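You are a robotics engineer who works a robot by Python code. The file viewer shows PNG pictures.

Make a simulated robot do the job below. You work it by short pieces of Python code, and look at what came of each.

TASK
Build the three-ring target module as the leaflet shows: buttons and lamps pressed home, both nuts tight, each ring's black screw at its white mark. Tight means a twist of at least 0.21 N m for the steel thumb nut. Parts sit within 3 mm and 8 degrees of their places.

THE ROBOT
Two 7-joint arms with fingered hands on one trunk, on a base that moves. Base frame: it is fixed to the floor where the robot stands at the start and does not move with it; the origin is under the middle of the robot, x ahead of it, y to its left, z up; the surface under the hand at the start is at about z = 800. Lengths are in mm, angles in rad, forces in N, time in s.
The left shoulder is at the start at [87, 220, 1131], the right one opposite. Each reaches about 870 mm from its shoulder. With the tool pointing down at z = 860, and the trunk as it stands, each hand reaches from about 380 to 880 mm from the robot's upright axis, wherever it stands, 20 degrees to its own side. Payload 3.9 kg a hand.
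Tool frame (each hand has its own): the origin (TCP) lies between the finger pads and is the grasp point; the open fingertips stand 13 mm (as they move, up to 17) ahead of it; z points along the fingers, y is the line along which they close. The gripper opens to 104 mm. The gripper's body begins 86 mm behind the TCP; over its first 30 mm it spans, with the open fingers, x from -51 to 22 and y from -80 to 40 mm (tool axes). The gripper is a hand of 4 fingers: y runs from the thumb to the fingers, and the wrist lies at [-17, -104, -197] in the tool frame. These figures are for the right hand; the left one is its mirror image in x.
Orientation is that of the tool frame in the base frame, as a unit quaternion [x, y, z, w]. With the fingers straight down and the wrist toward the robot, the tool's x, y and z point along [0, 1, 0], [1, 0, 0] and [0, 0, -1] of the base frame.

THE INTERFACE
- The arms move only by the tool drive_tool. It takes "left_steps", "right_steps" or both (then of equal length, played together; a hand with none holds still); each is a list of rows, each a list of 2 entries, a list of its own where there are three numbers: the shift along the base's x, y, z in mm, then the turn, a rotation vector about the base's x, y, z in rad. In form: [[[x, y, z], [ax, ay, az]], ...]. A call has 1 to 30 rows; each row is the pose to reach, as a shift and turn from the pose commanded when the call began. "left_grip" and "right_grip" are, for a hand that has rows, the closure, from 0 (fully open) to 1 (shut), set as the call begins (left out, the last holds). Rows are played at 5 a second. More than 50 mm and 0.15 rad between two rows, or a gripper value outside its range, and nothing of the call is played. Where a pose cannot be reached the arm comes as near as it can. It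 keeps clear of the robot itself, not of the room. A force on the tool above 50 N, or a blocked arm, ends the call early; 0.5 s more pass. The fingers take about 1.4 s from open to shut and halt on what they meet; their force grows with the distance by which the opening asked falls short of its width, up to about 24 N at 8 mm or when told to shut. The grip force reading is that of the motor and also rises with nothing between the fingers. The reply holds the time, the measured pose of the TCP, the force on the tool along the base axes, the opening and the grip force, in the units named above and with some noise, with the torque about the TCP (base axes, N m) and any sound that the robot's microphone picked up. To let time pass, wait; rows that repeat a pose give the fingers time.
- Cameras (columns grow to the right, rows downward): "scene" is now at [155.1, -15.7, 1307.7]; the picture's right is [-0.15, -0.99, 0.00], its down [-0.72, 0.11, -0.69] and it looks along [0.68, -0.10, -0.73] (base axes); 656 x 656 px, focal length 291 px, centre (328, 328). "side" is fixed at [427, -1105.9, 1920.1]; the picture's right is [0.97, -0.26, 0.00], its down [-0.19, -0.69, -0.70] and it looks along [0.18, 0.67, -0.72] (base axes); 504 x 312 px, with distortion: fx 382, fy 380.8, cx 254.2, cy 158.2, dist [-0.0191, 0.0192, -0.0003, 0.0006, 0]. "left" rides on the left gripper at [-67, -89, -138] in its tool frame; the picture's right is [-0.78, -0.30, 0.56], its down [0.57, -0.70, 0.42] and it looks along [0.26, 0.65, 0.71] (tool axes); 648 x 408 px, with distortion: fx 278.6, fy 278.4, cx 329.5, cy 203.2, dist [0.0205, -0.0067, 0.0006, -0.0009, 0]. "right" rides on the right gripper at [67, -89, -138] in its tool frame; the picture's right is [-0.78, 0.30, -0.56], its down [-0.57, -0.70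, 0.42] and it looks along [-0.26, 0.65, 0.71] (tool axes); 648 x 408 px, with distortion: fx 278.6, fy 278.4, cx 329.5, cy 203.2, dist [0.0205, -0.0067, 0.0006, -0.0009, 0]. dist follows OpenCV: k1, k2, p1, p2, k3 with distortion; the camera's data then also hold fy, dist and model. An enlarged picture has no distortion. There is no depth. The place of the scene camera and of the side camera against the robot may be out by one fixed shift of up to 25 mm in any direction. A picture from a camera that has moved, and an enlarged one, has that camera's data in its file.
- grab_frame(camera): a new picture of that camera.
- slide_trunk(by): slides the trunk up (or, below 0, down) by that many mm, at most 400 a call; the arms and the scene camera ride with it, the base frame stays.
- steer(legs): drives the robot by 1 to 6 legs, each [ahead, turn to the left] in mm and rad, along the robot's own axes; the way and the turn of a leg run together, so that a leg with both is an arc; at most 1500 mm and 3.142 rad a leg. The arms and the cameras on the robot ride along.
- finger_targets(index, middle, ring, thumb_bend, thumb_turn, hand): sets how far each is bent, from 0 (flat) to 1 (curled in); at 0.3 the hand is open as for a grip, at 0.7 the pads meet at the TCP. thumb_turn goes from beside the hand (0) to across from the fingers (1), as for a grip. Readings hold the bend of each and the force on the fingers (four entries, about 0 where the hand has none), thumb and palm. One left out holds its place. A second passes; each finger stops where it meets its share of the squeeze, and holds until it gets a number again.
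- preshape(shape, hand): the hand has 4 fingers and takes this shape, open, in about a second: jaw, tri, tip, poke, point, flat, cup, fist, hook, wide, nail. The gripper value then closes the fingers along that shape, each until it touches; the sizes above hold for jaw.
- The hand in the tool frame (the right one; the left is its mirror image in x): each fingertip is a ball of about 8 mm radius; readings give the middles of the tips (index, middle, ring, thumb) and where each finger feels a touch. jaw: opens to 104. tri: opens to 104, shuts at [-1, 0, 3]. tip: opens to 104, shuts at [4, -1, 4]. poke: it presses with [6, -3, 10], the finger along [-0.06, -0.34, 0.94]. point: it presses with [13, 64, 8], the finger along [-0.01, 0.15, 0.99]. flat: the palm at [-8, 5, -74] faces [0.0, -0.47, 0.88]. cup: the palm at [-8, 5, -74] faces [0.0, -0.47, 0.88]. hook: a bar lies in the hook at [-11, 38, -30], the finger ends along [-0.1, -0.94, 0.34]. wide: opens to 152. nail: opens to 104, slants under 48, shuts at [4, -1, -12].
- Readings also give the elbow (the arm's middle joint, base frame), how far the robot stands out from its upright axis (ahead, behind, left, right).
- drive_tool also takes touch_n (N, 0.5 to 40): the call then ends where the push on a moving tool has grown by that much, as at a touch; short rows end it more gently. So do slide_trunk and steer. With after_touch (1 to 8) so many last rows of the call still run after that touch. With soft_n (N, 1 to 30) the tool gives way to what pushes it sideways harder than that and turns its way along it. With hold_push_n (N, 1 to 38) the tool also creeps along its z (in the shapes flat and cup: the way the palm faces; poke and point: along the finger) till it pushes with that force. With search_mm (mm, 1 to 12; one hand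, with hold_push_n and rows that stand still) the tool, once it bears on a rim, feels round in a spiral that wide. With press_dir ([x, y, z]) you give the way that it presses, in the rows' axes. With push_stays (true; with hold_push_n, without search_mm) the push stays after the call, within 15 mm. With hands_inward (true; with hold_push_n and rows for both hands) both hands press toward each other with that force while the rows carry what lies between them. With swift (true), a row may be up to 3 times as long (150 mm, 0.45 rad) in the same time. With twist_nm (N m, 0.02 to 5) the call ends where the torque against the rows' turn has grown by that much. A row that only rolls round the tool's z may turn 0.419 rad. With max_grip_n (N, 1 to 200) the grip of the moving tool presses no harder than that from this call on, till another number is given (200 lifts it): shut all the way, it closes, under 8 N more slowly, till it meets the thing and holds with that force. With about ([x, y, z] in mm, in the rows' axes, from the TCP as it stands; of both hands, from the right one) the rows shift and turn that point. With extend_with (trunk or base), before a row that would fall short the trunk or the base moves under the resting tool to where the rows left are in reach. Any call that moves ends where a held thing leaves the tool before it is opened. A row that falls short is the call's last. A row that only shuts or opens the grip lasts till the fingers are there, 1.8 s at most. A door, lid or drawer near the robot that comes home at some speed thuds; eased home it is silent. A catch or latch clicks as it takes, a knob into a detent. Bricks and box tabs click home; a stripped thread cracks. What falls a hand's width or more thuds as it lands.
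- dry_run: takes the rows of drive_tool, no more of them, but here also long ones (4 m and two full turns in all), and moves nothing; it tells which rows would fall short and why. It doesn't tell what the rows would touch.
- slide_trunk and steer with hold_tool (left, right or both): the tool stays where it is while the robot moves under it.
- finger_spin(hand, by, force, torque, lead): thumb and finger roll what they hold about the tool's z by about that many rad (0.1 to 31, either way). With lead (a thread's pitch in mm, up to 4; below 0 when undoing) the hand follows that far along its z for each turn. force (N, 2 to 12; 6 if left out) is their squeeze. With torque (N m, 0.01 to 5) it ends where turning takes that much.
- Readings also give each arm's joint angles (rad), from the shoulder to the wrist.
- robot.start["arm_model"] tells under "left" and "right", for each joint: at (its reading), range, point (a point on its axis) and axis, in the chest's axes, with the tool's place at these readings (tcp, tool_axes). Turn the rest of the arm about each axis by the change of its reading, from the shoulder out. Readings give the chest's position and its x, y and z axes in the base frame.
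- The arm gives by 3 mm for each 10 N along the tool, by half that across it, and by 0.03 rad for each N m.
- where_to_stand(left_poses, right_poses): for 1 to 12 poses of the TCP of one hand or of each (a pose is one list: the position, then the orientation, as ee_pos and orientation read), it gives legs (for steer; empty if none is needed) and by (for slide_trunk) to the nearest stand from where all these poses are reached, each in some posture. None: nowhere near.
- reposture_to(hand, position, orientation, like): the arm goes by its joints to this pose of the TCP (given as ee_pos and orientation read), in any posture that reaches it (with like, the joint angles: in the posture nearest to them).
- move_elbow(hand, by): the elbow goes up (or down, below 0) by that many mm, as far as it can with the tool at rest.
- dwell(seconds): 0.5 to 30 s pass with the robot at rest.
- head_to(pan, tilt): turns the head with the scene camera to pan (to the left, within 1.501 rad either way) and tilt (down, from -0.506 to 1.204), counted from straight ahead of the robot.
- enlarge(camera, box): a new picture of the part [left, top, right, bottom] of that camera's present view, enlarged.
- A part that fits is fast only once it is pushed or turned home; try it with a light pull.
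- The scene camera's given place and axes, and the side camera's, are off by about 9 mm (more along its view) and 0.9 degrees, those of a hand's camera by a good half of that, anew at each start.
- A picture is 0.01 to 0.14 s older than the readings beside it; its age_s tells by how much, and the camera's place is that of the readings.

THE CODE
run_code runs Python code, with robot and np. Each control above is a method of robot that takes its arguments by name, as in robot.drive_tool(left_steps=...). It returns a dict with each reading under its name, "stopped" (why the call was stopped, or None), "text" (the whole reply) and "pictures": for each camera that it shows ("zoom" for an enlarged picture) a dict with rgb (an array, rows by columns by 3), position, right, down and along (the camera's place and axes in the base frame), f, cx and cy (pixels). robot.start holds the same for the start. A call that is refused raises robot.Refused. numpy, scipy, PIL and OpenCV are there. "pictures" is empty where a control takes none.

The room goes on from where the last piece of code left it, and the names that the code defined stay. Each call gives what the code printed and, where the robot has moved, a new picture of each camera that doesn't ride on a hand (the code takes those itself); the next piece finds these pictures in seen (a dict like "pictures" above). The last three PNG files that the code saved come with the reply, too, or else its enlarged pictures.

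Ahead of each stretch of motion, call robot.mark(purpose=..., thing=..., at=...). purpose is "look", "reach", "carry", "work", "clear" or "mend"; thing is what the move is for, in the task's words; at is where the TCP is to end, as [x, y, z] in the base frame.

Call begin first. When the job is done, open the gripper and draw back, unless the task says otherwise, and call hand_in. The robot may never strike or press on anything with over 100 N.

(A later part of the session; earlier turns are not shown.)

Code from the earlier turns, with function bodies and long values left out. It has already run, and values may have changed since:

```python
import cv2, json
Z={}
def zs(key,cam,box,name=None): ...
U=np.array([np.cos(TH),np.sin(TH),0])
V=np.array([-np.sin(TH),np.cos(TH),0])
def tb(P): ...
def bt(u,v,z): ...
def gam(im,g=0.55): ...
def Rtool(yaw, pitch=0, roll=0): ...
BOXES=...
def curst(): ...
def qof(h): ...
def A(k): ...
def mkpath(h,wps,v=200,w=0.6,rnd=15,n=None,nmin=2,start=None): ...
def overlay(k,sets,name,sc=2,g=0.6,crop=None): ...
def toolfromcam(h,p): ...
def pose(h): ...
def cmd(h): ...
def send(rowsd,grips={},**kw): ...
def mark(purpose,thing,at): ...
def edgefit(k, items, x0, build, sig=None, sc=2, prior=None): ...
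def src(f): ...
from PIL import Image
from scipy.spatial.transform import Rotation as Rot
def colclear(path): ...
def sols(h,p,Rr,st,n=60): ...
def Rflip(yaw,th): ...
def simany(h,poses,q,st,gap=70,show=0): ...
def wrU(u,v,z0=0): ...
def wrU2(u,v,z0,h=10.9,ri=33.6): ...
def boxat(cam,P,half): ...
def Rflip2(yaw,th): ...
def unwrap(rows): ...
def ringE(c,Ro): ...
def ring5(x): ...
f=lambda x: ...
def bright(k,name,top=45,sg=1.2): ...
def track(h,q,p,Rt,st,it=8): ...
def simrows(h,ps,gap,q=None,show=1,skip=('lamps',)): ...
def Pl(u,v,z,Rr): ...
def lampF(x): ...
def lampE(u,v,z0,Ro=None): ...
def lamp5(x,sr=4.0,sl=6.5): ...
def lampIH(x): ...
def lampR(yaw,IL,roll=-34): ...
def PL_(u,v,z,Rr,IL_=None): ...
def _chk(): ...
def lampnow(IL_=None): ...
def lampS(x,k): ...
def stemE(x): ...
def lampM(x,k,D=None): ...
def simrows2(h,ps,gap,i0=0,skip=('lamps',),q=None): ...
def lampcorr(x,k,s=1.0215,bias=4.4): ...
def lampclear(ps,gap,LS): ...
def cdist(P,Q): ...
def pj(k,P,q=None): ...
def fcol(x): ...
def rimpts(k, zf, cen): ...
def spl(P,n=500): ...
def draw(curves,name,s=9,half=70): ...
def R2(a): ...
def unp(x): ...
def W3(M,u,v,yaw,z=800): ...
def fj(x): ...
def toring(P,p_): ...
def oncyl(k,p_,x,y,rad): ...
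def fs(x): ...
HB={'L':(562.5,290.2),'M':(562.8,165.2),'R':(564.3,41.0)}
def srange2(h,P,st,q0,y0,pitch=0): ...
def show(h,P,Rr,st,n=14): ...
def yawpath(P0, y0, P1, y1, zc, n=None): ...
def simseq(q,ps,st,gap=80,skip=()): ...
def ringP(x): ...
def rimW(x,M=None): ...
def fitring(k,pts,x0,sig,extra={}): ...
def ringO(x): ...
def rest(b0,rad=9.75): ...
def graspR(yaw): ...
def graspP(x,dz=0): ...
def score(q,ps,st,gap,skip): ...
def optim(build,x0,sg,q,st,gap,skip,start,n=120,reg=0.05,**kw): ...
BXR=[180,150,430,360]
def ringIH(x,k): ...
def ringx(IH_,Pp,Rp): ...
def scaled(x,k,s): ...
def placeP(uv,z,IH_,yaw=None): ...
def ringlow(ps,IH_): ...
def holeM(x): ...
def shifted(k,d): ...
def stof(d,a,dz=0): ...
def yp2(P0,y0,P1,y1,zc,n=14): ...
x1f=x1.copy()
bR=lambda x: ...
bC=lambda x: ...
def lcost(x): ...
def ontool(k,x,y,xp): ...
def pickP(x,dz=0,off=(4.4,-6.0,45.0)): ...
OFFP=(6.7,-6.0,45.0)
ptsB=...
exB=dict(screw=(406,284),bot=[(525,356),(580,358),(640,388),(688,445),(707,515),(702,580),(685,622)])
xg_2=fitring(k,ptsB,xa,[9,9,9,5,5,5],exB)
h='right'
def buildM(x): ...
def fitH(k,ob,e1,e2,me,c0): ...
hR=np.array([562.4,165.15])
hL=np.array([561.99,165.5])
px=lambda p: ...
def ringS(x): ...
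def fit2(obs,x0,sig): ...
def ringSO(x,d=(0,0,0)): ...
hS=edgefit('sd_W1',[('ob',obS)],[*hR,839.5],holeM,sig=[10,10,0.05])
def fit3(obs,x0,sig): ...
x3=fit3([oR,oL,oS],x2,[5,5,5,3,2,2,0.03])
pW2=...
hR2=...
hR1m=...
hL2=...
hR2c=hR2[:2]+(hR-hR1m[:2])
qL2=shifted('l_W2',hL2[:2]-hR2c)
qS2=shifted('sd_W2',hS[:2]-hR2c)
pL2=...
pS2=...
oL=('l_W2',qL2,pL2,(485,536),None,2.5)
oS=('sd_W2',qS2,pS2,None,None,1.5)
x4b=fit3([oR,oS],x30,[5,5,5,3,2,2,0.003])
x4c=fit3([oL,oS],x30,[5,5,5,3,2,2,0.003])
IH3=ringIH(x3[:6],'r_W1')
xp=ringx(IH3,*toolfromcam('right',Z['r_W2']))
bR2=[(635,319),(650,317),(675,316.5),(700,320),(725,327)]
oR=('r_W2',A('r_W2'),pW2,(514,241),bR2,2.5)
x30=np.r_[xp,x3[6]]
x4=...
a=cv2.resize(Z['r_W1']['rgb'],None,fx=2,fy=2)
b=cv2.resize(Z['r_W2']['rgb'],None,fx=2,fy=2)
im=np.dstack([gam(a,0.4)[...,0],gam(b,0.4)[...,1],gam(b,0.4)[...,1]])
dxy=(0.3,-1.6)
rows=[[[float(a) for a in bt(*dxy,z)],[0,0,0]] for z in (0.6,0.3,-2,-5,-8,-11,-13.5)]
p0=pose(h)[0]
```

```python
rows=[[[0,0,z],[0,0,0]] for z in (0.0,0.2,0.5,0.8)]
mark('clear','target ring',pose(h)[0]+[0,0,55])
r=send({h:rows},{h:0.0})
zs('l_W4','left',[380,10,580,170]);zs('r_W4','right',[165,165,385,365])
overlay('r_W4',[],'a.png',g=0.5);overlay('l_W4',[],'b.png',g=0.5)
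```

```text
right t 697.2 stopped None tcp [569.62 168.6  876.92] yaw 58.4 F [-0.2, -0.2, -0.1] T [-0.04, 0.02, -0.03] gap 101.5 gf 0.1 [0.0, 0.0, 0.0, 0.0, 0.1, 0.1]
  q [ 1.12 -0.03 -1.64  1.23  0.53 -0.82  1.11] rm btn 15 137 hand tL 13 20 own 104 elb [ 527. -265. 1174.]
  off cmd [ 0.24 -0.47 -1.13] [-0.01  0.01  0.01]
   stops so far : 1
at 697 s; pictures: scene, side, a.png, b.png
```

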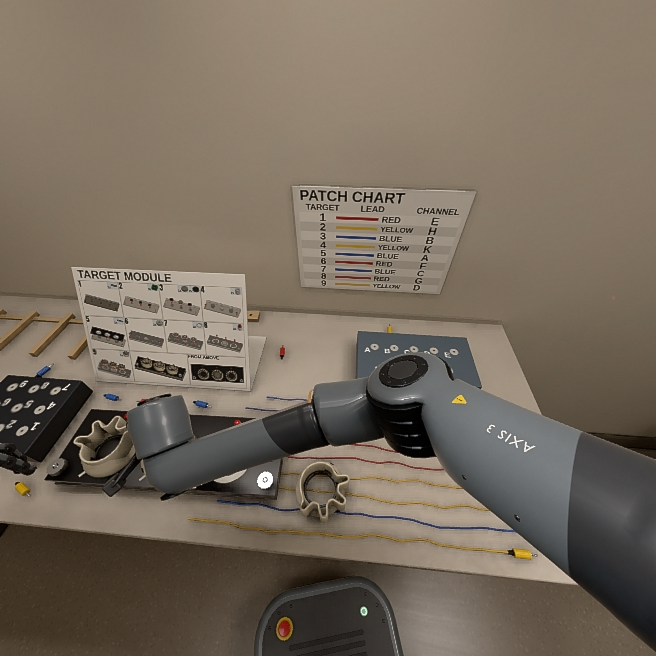

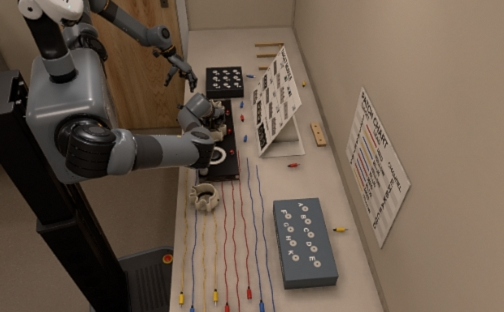

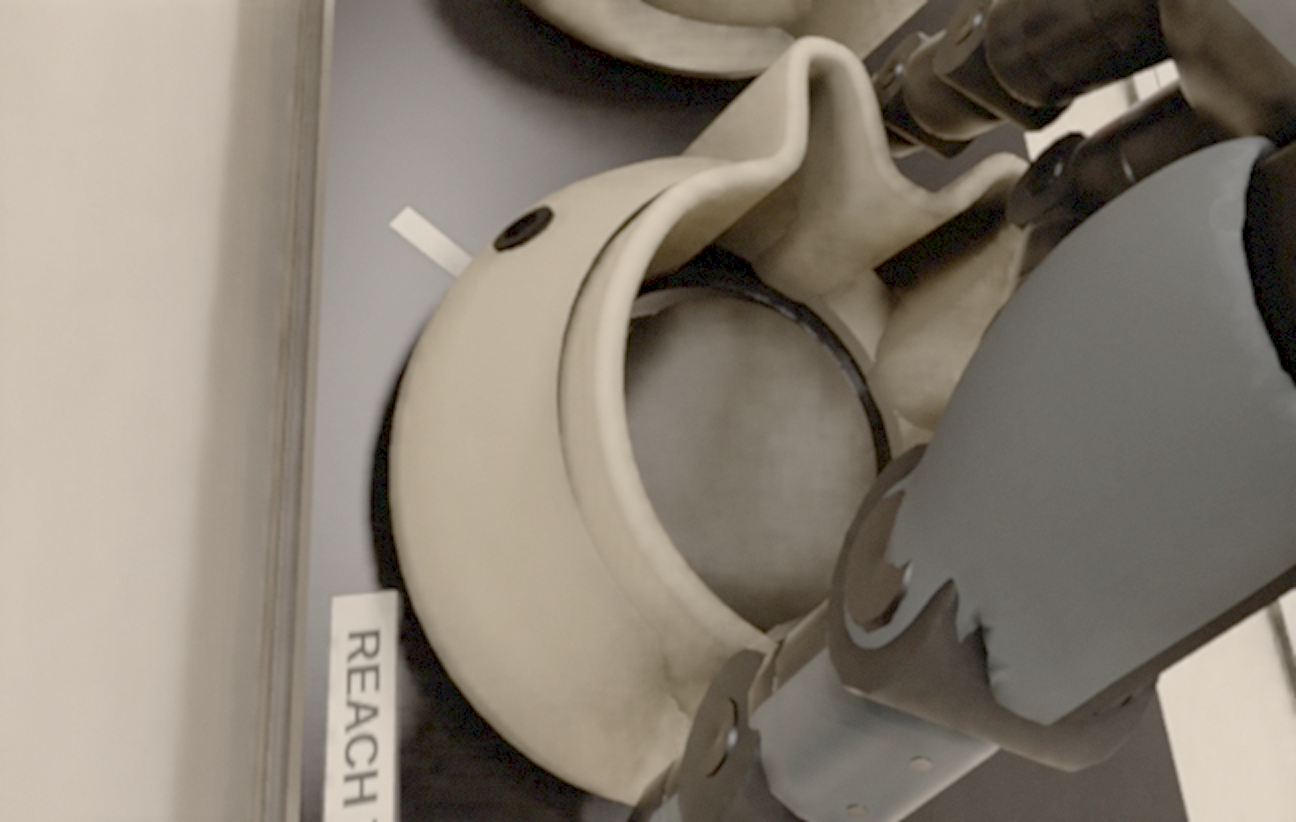

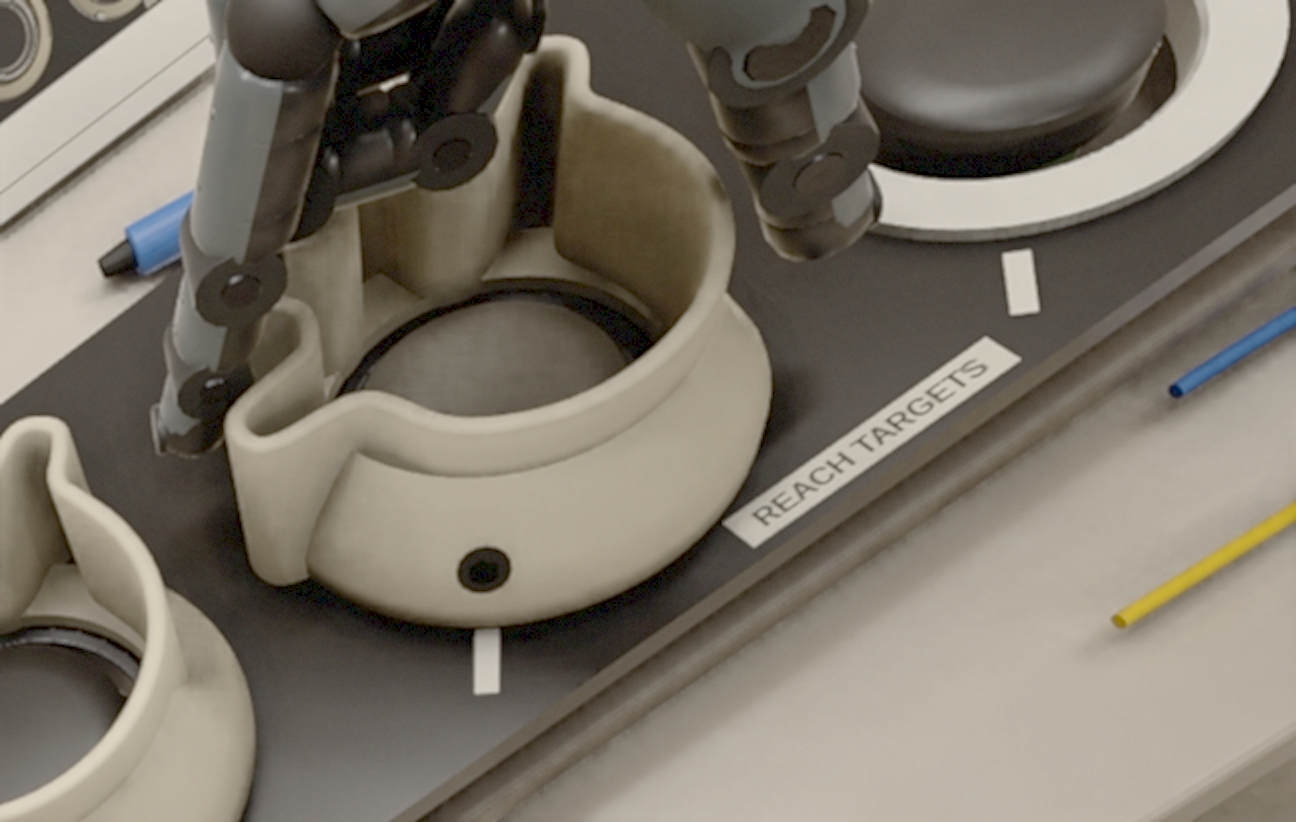

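```python
pL4=[(235,418),(252,440),(295,424),(345,402),(375,399),(420,416),(480,425),(560,410),(630,373),(685,322),(720,260),(722,195),(685,145),(625,112),(588,92),(260,390),(305,350),(305,320),(280,302),(560,40)]
hL4=edgefit('l_W4',[('mr',[(474,632),(474,693)]),('ml',[(500,632),(499,692)]),('me',[(487,693.5)])],[*hL,839.5],holeM,sig=[10,10,0.05]);print('L',hL4)
xx=fit3([('l_W4',A('l_W4'),pL4,(484,569),None,2.5)],np.r_[hL4[:2],831.4,-4,0,0,1.007],[0.7,0.7,5,5,1,1,0.002]);print('screw bearing',xx[3]+144.8)
BOXES['tM']=((508,113,700),(622,226,887))
b=boxat('scene',bt(522,-149,830),40) if False else None
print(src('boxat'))
zs('sc_W4','scene',[283,450,363,530])
xs1=np.r_[np.array(x1f)[:2]-[2.8,-2.2],800,x1f[3],0,0]
overlay('sc_W4',[ringO(xs1)],'a.png',g=0.7)
print(x1f)
```

```text
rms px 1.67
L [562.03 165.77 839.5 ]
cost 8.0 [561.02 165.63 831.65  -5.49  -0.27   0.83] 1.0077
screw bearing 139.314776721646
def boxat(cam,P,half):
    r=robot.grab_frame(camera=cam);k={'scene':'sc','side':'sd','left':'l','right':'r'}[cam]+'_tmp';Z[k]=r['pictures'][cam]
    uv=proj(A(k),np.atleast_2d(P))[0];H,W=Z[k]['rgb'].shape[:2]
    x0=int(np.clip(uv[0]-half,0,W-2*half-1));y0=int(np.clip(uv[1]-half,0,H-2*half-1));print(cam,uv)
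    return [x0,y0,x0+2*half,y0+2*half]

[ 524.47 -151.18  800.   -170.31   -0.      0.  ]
at 697 s; pictures: a.png
```

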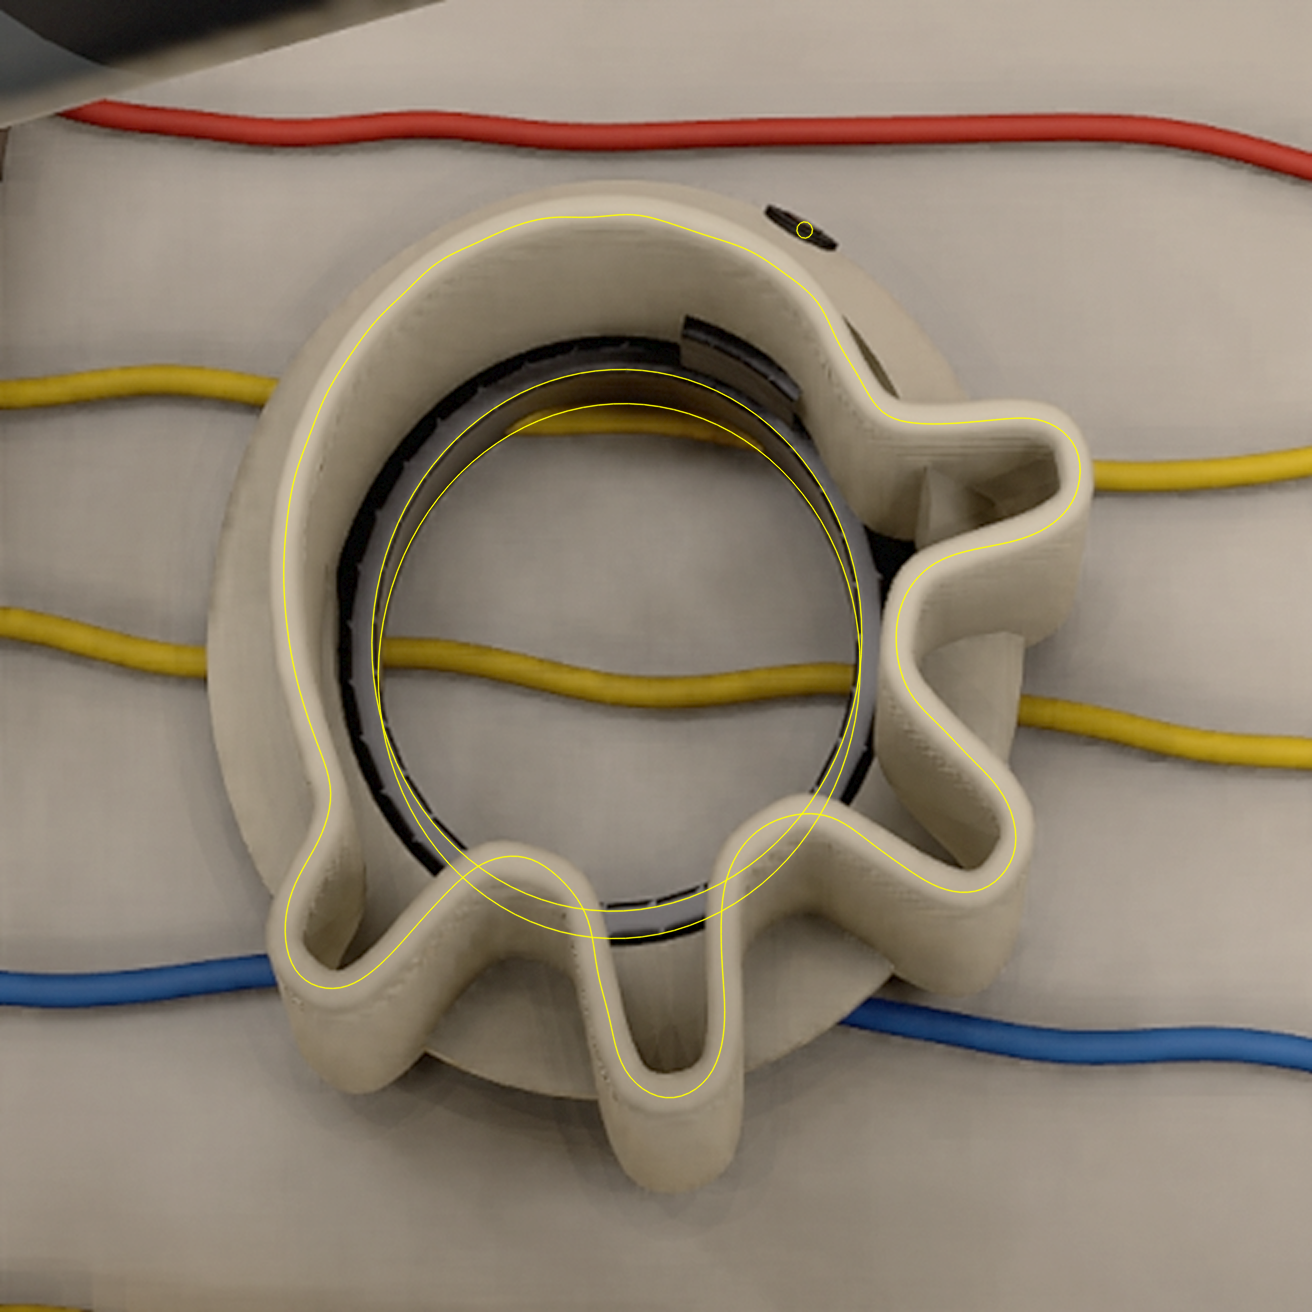

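```python
x1=np.array(x1f,float)
Ph,Rh=pickP(x1,33,OFFP);y=Rh[:,1];print(tb(Ph),np.degrees(np.arctan2(y@V,y@U))%360)
st=curst();q0=qof(h);P0,R0_=cmd(h)
Pup=P0+[0,0,42]
def build1(x):
    return [(Pup,R0_),(bt(x[0],x[1],x[2]),Rtool(x[3],x[4],x[5])),(bt(x[6],x[7],x[8]),Rtool(x[9],x[10],x[11])),(Ph+[0,0,22],Rh),(Ph,Rh)]
x0=[560,50,945,120,0,0, 535,-80,935,190,0,0]
sg=[25,30,15,8,8,8]*2
# clear of rings: start from the raised pose for scoring
qs_,e=track('right',q0,Pup,R0_,st,8)
def build1b(x): return build1(x)[1:]
xb,qb=optim(build1b,x0,sg,qs_,st,102,('tM','r1'),(Pup,R0_),n=150,v=200,w=0.72,rnd=15)
rows,ps=mkpath(h,build1(xb),v=200,w=0.72,rnd=15,start=cmd(h));rows=unwrap(rows);print(len(rows))
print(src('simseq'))
```

```text
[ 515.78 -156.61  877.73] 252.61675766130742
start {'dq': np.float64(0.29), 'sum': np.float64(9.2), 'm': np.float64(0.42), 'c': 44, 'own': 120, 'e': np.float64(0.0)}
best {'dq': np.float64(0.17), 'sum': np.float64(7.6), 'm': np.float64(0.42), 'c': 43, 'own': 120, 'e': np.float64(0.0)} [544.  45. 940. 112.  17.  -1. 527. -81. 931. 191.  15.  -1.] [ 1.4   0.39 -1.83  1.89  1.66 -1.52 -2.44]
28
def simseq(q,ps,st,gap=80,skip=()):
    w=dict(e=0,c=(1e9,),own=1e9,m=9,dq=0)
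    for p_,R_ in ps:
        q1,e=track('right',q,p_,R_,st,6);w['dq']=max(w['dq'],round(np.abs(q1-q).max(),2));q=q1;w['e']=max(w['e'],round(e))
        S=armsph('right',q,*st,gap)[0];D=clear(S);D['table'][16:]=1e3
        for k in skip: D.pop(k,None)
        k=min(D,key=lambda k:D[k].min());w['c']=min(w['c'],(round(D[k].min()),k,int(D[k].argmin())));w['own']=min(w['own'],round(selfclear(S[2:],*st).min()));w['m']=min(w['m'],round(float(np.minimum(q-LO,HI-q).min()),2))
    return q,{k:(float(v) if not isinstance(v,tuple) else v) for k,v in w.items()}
at 697 s; pictures: none, as the robot has not moved
```

```python
q=q0.copy()
for i,(p_,R_) in enumerate(ps):
    q,w_=simseq(q,[(p_,R_)],st,102);print(i,tb(p_).round(),w_['c'],w_['own'],w_['m'],w_['dq'],q.round(2))
r=robot.dry_run(right_steps=rows);print(r['text'][:300])
PR,RR_=placeP(HB['R'],856,IH3)
Pg,Rg=pickP(x1,0,OFFP)
qg,e=track('right',q,Pg+[0,0,60],Rg,st,8)
def build2(x):
    return [(bt(x[0],x[1],x[2]),Rtool(x[3],x[4],x[5])),(bt(x[6],x[7],x[8]),Rtool(x[9],x[10],x[11])),(PR+[0,-8,14],RR_),(PR,RR_)]
xc,qc=optim(build2,[530,-110,930,195,0,0, 555,-40,930,125,0,0],[25,25,6,8,4,4]*2,qg,st,82,('r1','btn'),(Pg+[0,0,60],Rg),n=150,v=170,w=0.7,rnd=15)
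rows2,ps2=mkpath(h,build2(xc),v=170,w=0.7,rnd=15,start=(Pg+[0,0,60],Rg));print(len(rows2))
SKIPR=('r1','lamps');print(ringlow(ps2,IH3))
```

```text
0 [569. 169. 893.] (15, 'tM', 26) 109.0 0.39 0.04 [ 1.15 -0.01 -1.61  1.27  0.56 -0.86  1.1 ]
1 [569. 165. 917.] (37, 'tM', 29) 117.0 0.43 0.08 [ 1.19  0.03 -1.59  1.35  0.6  -0.89  1.07]
2 [565. 150. 923.] (41, 'tM', 29) 127.0 0.49 0.13 [ 1.23  0.09 -1.59  1.43  0.7  -0.87  0.93]
3 [562. 132. 926.] (41, 'tM', 29) 135.0 0.55 0.16 [ 1.27  0.15 -1.6   1.49  0.82 -0.85  0.78]
4 [558. 115. 929.] (41, 'tM', 29) 142.0 0.59 0.16 [ 1.31  0.19 -1.61  1.55  0.94 -0.83  0.61]
5 [555.  97. 931.] (41, 'tM', 29) 148.0 0.63 0.17 [ 1.35  0.23 -1.62  1.59  1.06 -0.82  0.44]
6 [551.  80. 934.] (41, 'tM', 29) 152.0 0.66 0.18 [ 1.38  0.26 -1.63  1.63  1.19 -0.83  0.27]
7 [548.  62. 937.] (41, 'tM', 29) 155.0 0.69 0.17 [ 1.41  0.29 -1.63  1.66  1.3  -0.85  0.09]
8 [545.  45. 939.] (42, 'tM', 29) 157.0 0.71 0.17 [ 1.43  0.31 -1.63  1.69  1.39 -0.88 -0.08]
9 [543.  32. 939.] (48, 'tM', 29) 160.0 0.74 0.17 [ 1.43  0.34 -1.62  1.71  1.46 -0.9  -0.25]
10 [541.  19. 938.] (61, 'tM', 29) 163.0 0.77 0.17 [ 1.42  0.37 -1.62  1.74  1.52 -0.91 -0.42]
11 [539.   6. 937.] (77, 'tM', 29) 165.0 0.75 0.17 [ 1.42  0.39 -1.61  1.76  1.57 -0.94 -0.59]
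12 [537.  -7. 936.] (88, 'top', 29) 167.0 0.73 0.16 [ 1.41  0.41 -1.61  1.78  1.62 -0.97 -0.75]
13 [536. -20. 935.] (83, 'nutR', 29) 169.0 0.71 0.16 [ 1.4   0.44 -1.6   1.8   1.66 -1.01 -0.91]
14 [534. -32. 934.] (79, 'nutR', 29) 171.0 0.69 0.15 [ 1.4   0.46 -1.6   1.82  1.69 -1.05 -1.06]
15 [532. -45. 934.] (80, 'nutR', 29) 173.0 0.67 0.14 [ 1.4   0.47 -1.6   1.84  1.72 -1.09 -1.2 ]
16 [530. -58. 933.] (73, 'r1', 29) 175.0 0.65 0.13 [ 1.4   0.49 -1.61  1.87  1.74 -1.13 -1.33]
17 [528. -71. 932.] (67, 'r1', 29) 176.0 0.62 0.13 [ 1.4   0.51 -1.62  1.89  1.75 -1.17 -1.46]
18 [527. -83. 930.] (65, 'r1', 29) 177.0 0.6 0.13 [ 1.4   0.52 -1.63  1.91  1.76 -1.21 -1.59]
19 [525. -93. 926.] (63, 'r1', 29) 176.0 0.61 0.13 [ 1.4   0.51 -1.64  1.9   1.78 -1.27 -1.71]
20 [ 524. -102.  922.] (61, 'r1', 29) 175.0 0.62 0.12 [ 1.4   0.5  -1.65  1.89  1.79 -1.32 -1.84]
21 [ 522. -112.  918.] (59, 'r1', 29) 172.0 0.62 0.12 [ 1.41  0.48 -1.67  1.89  1.79 -1.37 -1.95]
22 [ 521. -122.  914.] (57, 'r1', 29) 166.0 0.59 0.11 [ 1.41  0.47 -1.69  1.89  1.78 -1.42 -2.06]
23 [ 520. -131.  910.] (55, 'r1', 29) 159.0 0.55 0.11 [ 1.42  0.46 -1.72  1.9   1.77 -1.46 -2.17]
24 [ 518. -141.  906.] (53, 'r1', 29) 150.0 0.51 0.1 [ 1.42  0.44 -1.75  1.91  1.75 -1.5  -2.27]
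25 [ 517. -150.  902.] (51, 'r1', 29) 140.0 0.48 0.1 [ 1.43  0.43 -1.78  1.92  1.72 -1.53 -2.37]
26 [ 516. -156.  890.] (42, 'r1', 29) 134.0 0.48 0.06 [ 1.42  0.41 -1.81  1.91  1.68 -1.53 -2.43]
27 [ 516. -157.  878.] (30, 'r1', 29) 133.0 0.49 0.03 [ 1.4   0.39 -1.83  1.89  1.66 -1.52 -2.44]
every row is in reach
right fingertips at the last pose, as now bent (base frame): [[473.0, -290.0, 870.0], [478.0, -228.0, 922.0], [462.0, -217.0, 932.0], [513.0, -181.0, 878.0]]
start {'dq': np.float64(0.39), 'sum': np.float64(10.0), 'm': np.float64(0.46), 'c': 27, 'own': 140, 'e': np.float64(0.0)}
best {'dq': np.float64(0.2), 'sum': np.float64(8.4), 'm': np.float64(0.46), 'c': 27, 'own': 138, 'e': np.float64(0.0)} [ 511. -123.  929.  196.    6.    0.  541.  -45.  930.  132.    9.   -6.] [ 0.9   0.4  -1.5   1.78  0.37 -0.98  1.01]
27
[(35, 'nutR'), (34, 'nutR'), (34, 'nutR'), (34, 'nutR'), (35, 'nutR'), (36, 'nutR'), (38, 'nutR'), (39, 'nutR'), (37, 'nutR'), (33, 'nutR'), (29, 'nutR'), (27, 'nutR'), (26, 'nutR'), (25, 'nutR'), (24, 'nutR'), (24, 'nutR'), (23, 'nutR'), (22, 'nutR'), (21, 'nutR'), (20, 'nutR'), (20, 'nutR'), (19, 'nutR'), (19, 'nutR'), (20, 'btn'), (19, 'btn'), (13, 'btn'), (5, 'btn')]
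at 697 s; pictures: scene, side
```

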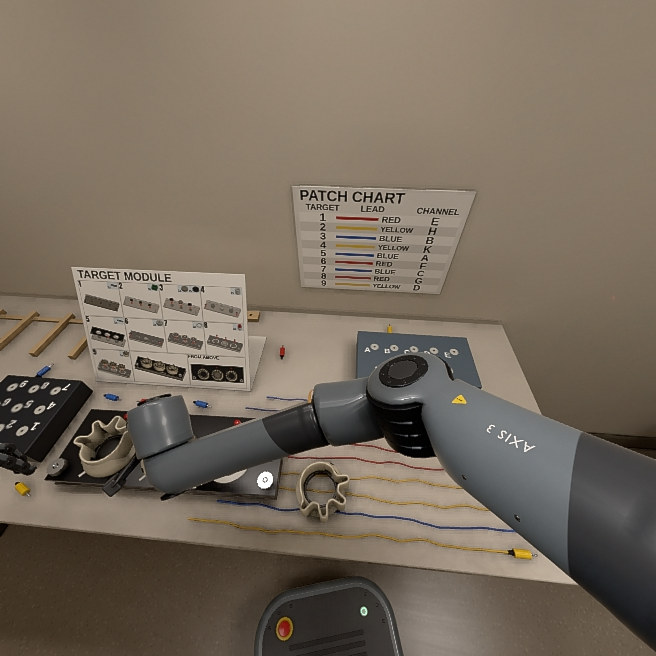

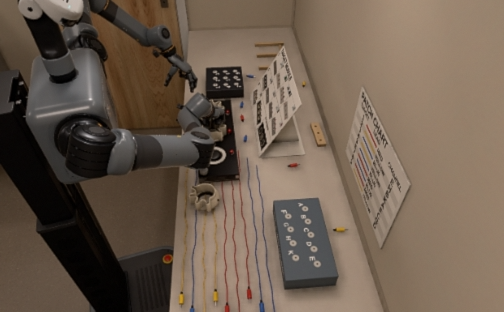

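```python
mark('reach','target ring',Ph)
r=send({h:rows})
zs('r_X1','right',[170,170,400,360])
overlay('r_X1',[ringO(x1)],'a.png',g=0.6)
overlay('r_X1',[],'b.png',g=0.6)
```

```text
right t 703.2 stopped None tcp [ 516.13 -158.61  876.66] yaw -107.5 F [-0.1, 0.2, -0.5] T [0.01, -0.02, -0.01] gap 101.2 gf 0.2 [0.0, 0.1, 0.0, 0.0, 0.1, 0.0]
  q [ 1.4   0.4  -1.83  1.89  1.66 -1.53 -2.44] ] arm r1 15 131 hand r1 13 25 own 132 elb [ 597. -348. 1268.]
  off cmd [ 0.35 -2.   -1.07] [-0.2  -0.18 -0.12]
   stops so far : 1
at 703 s; pictures: scene, side, a.png, b.png
```

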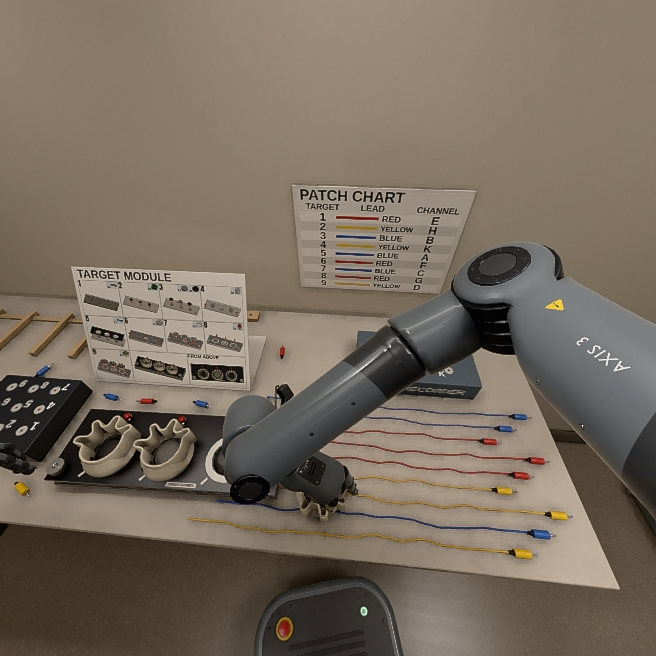

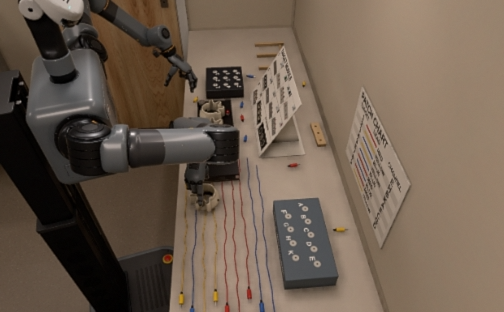

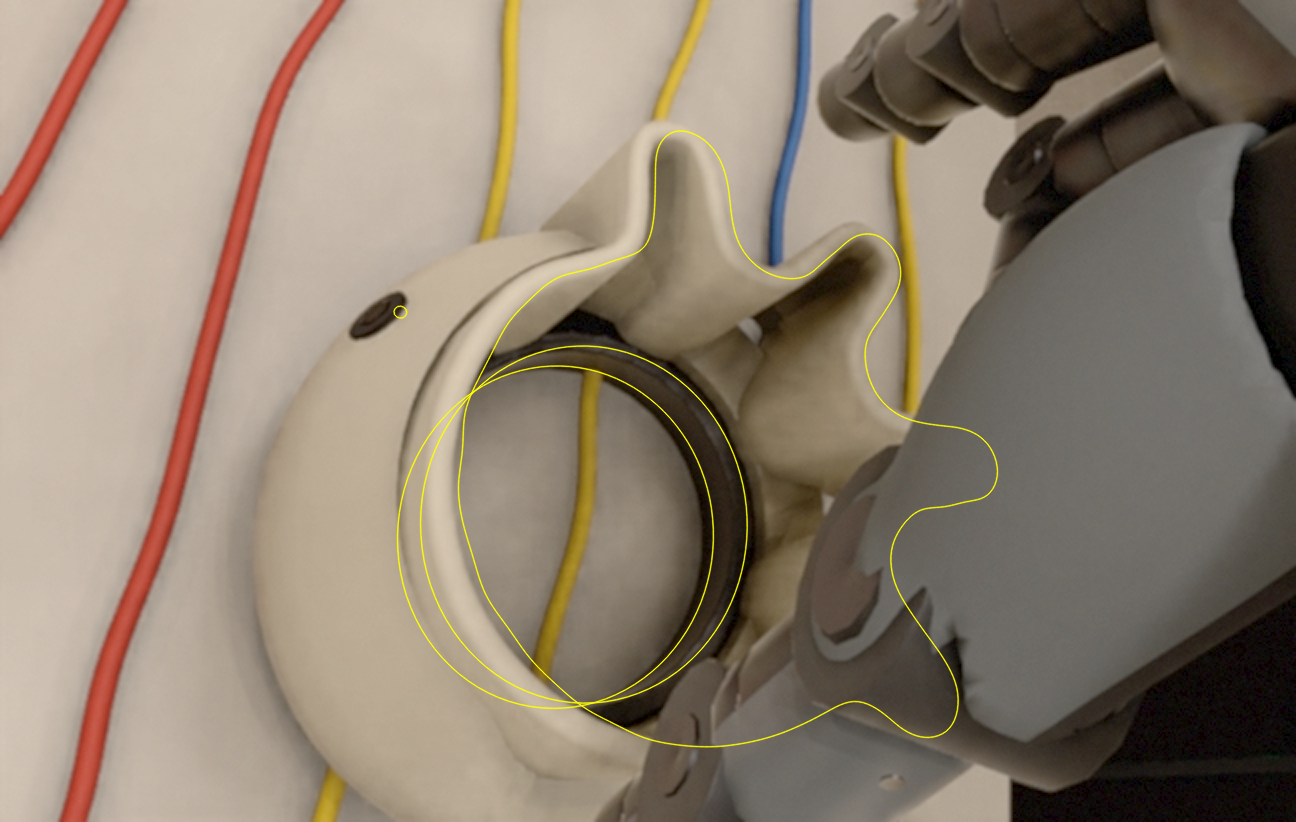

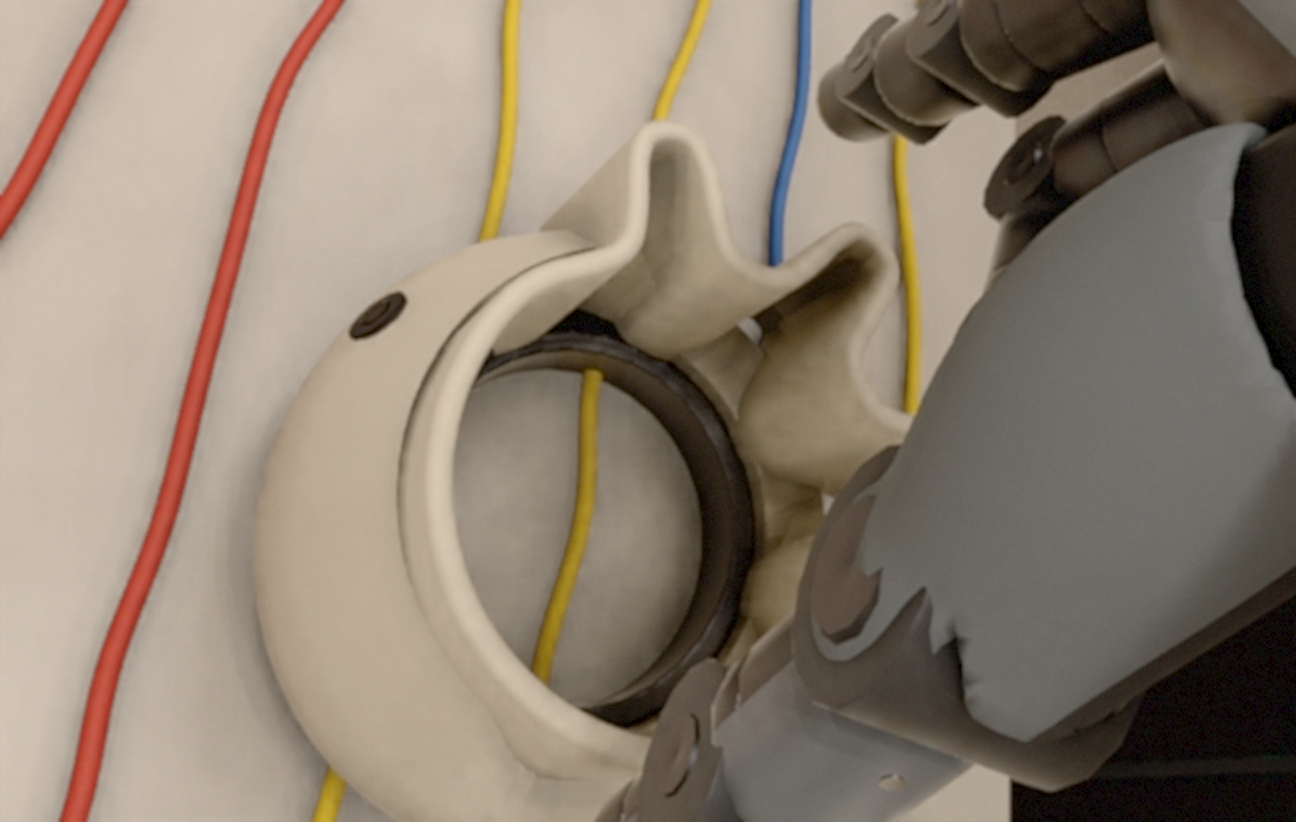

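```python
pX=[(630,742),(570,718),(515,675),(470,610),(445,540),(438,470),(447,400),(475,335),(515,293),(560,270),(615,258),(636,230),(638,170),(660,129),(693,150),(713,215),(738,260),(778,277),(820,250),(855,232),(885,252),(878,300),(853,350),(868,402),(900,422)]
eX={'screw':(378,315),'bot':[(500,378),(550,368),(610,382),(665,425),(697,490),(702,560),(683,625),(640,678),(600,702)]}
xf=fitring('r_X1',pX,x1,[5,5,5,3,1.5,1.5],eX)
for s in (1.007,1.013,1.02): print(s,scaled(xf,'r_X1',s))
Pc,Rc=toolfromcam('right',Z['r_X1']);print('tool from cam',tb(Pc),'cmd',tb(cmd(h)[0]))
xs=scaled(xf,'r_X1',1.013)
Pg,Rg=pickP(xs,0,OFFP);print(tb(Pg),tb(Pg-Pc),np.degrees(Rot.from_matrix(Rg@Rc.T).as_rotvec()))
print('prev grasp in-hand',ringIH(scaled(xg_2,'r_V8',1.013),'r_V8')[0],IH3[0])
overlay('r_X1',[ringO(xf)],'a.png',g=0.6)
```

```text
rms px 2.0 [ 526.73 -149.9   800.46 -170.17    0.3     0.74]
1.007 [ 526.2  -150.26  798.92 -170.17    0.3     0.74]
1.013 [ 525.74 -150.57  797.6  -170.17    0.3     0.74]
1.02 [ 525.21 -150.92  796.06 -170.17    0.3     0.74]
tool from cam [ 516.13 -158.61  876.66] cmd [ 515.78 -156.61  877.73]
[ 517.06 -156.02  844.73] [  0.93   2.6  -31.93] [0.2  0.18 0.27]
prev grasp in-hand [ 5.53 -5.51 45.2 ] [ 5.29 -5.29 45.16]
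at 703 s; pictures: a.png
```

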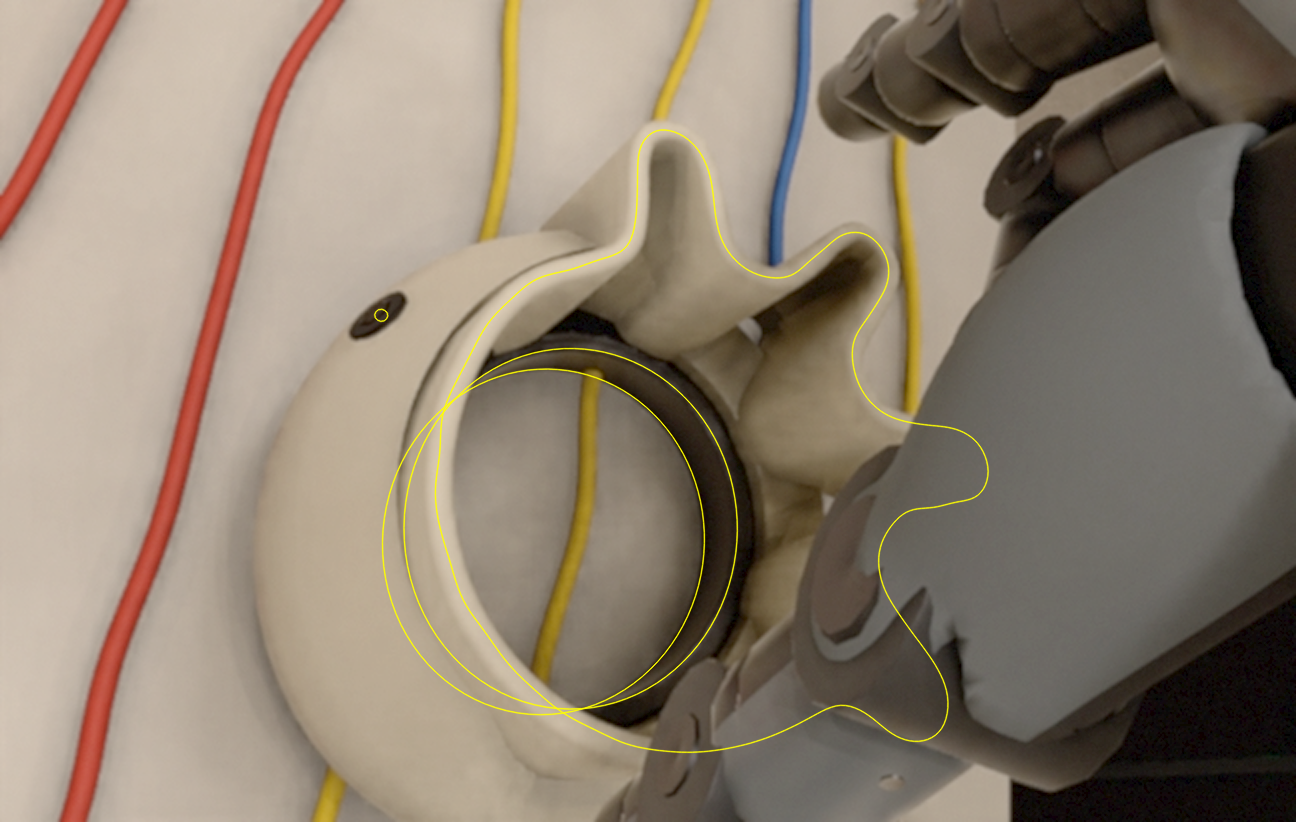

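```python
Pt=bt(517.0,-155.6,843.7)
mark('reach','target ring',Pt)
Pc0,Rc0=cmd(h)
d=tb(Pt-Pc0);w=Rot.from_matrix(Rg@Rc0.T).as_rotvec()
rows=[[[float(a) for a in bt(d[0]*f,d[1]*f,d[2]*g)],[float(a) for a in w*f]] for f,g in ((0.7,0.1),(1,0.25),(1,0.4),(1,0.55),(1,0.7),(1,0.85),(1,0.95),(1,1))]
r=send({h:rows},touch_n=2.5)
zs('r_X2','right',BXR)
Pc,Rc=toolfromcam('right',Z['r_X2'])
overlay('r_X2',[ringO(xf)],'a.png',g=0.6)
print(ringIH(xs,'r_X2')[0])
```

```text
right t 705.1 stopped None tcp [ 516.74 -156.35  841.45] yaw -107.4 F [0.8, 0.7, 0.6] T [0.05, -0.04, 0.06] gap 101.4 gf 0.1 [0.0, 0.1, 0.0, 0.0, 0.5, 0.1]
  q [ 1.34  0.34 -1.87  1.8   1.61 -1.5  -2.46] ] arm r1 15 97 hand r1 13 -9 own 134 elb [ 590. -340. 1245.]
  off cmd [-0.26 -0.75 -2.25] [-0.1  -0.14 -0.2 ]
   right_touch : [None, None, None, [3.0, -46.9, -11.3]]
   stops so far : 1
[ 6.75 -6.5  44.15]
at 705 s; pictures: scene, side, a.png
```

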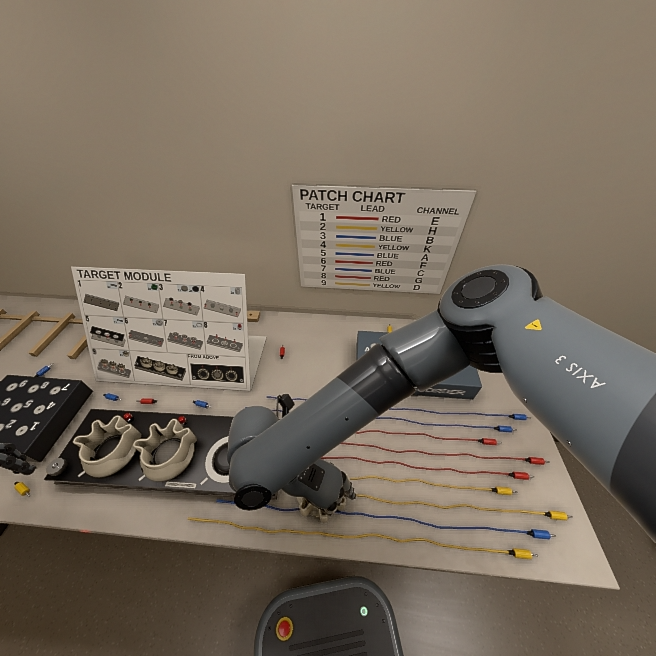

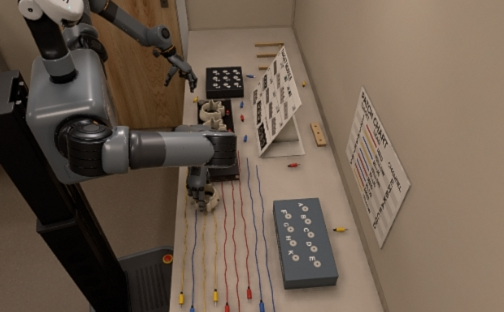

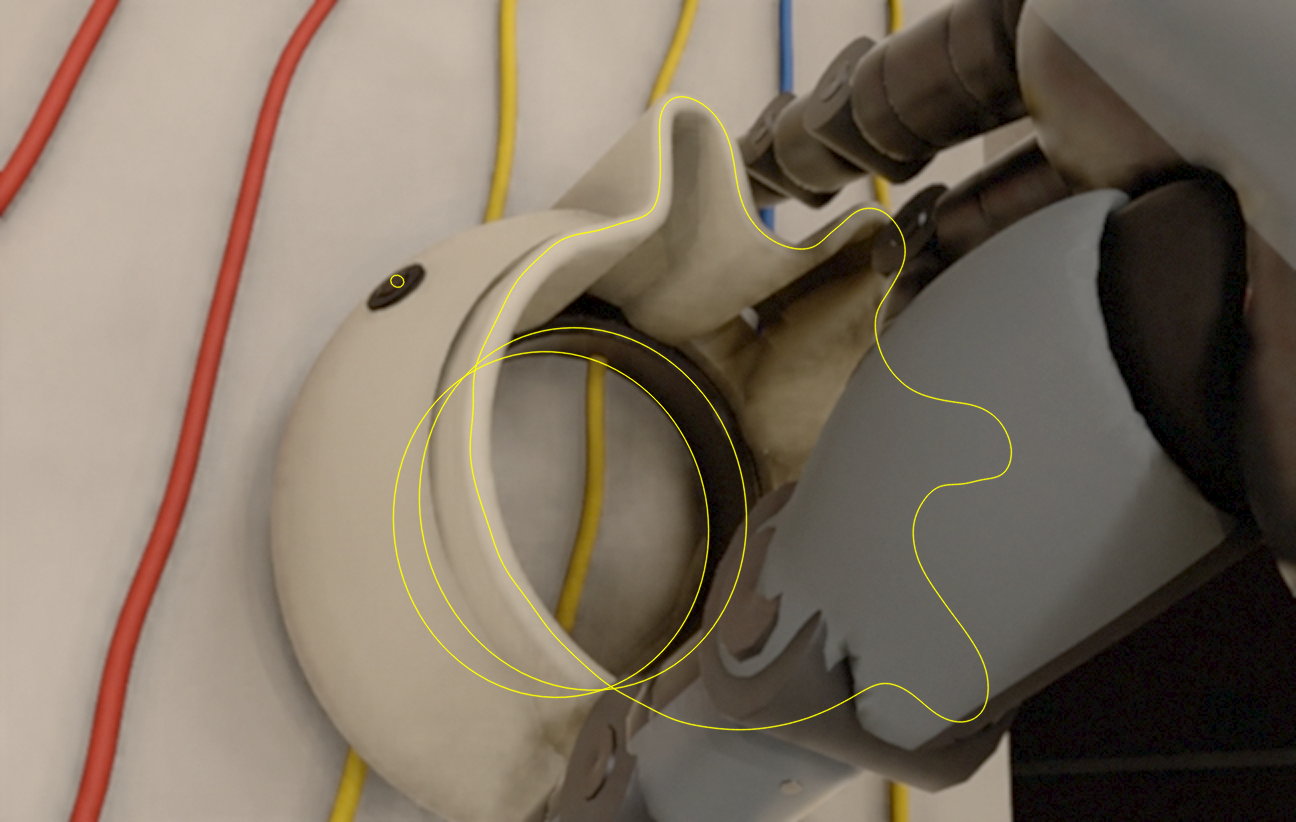

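```python
rows=[[[0,0,z],[0,0,0]] for z in (0.3,0.6,0.8,0.8,0.8)]
r=send({h:rows},{h:0.6},max_grip_n=12)
zs('r_X3','right',BXR)
xg1=fitring('r_X3',ptsB,xf,[5,5,5,3,1.5,1.5],exB)
overlay('r_X3',[ringO(xg1)],'a.png',g=0.6)
```

```text
right t 707.1 stopped None tcp [ 516.56 -156.25  841.95] yaw -107.4 F [-0.4, -0.2, 0.7] T [-0.02, 0.03, -0.01] gap 77.3 gf 11.8 [13.3, 0.0, 0.1, 0.1, 13.1, 0.1]
  q [ 1.34  0.34 -1.87  1.8   1.61 -1.5  -2.46] ] arm r1 15 98 hand r1 13 -8 own 134 elb [ 590. -340. 1246.]
  off cmd [-0.44 -0.65 -2.55] [-0.16 -0.11 -0.19]
   right_mean force : [-0.81, -0.19, 0.63]
   right_touch : [[9.5, 38.1, 3.6], None, None, [1.2, -45.3, -11.7]]
   stops so far : 1
rms px 2.4 [ 525.1  -150.38  799.39 -169.1     1.44   -0.75]
at 707 s; pictures: scene, side, a.png
```

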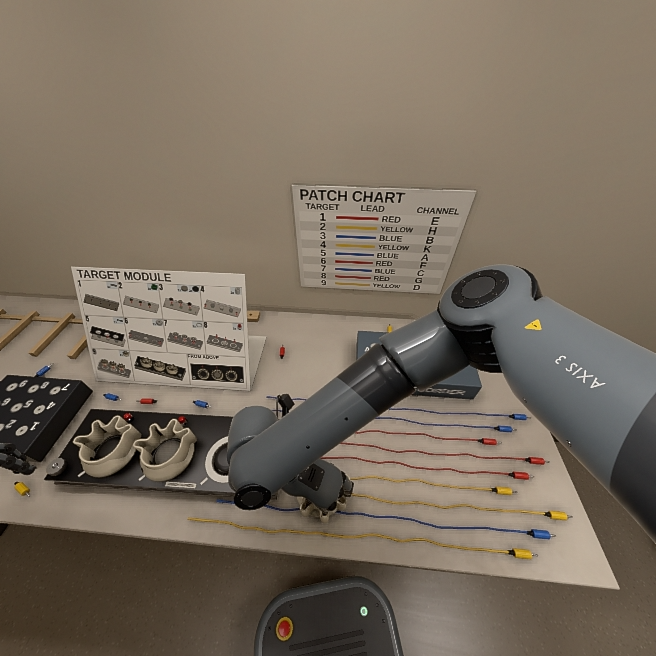

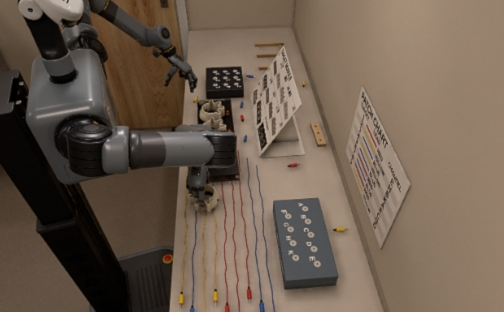

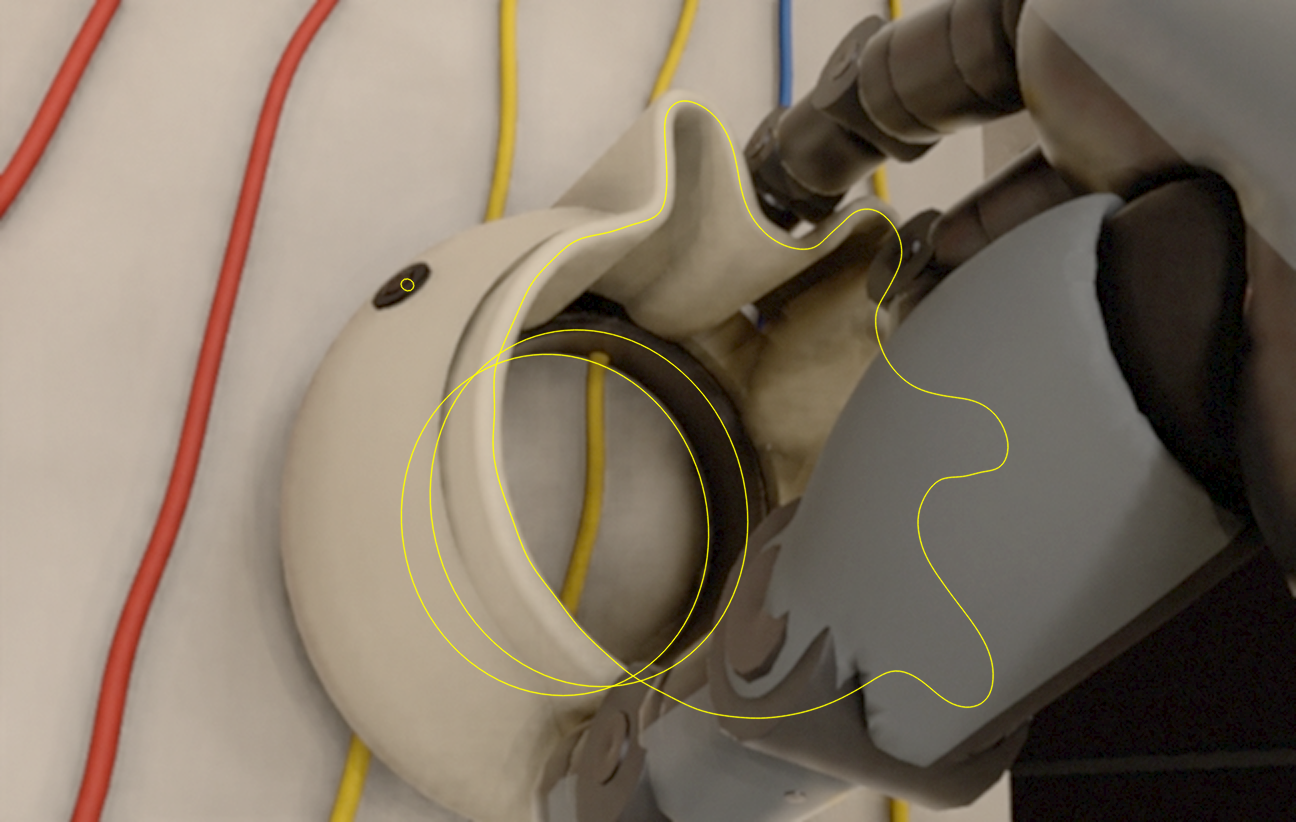

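```python
PR,RR_=placeP(HB['R'],856,IH3)
mark('carry','target ring',PR)
rows=[[[0,0,z],[0,0,0]] for z in (3,8,16,28,42,54,60)]
r=send({h:rows})
zs('r_X4','right',BXR)
xq=ringx(ringIH(xg1,'r_X3'),*toolfromcam('right',Z['r_X4']))
overlay('r_X4',[ringO(xq)],'a.png',g=0.6)
```

```text
right t 709.0 stopped None tcp [ 518.98 -156.64  903.08] yaw -107.5 F [0.0, 0.6, -0.6] T [-0.01, 0.03, -0.02] gap 76.3 gf 12.0 [12.4, 0.0, 0.0, 0.0, 12.5, 0.0]
  q [ 1.43  0.43 -1.79  1.94  1.69 -1.56 -2.43] ] arm r1 15 160 hand r1 13 54 own 135 elb [ 599. -354. 1285.]
  off cmd [ 1.98 -1.04 -1.42] [-0.16 -0.15 -0.27]
   right_touch : [[10.5, 37.2, 4.3], None, None, [1.5, -46.0, -11.8]]
   stops so far : 1
at 709 s; pictures: scene, side, a.png
```

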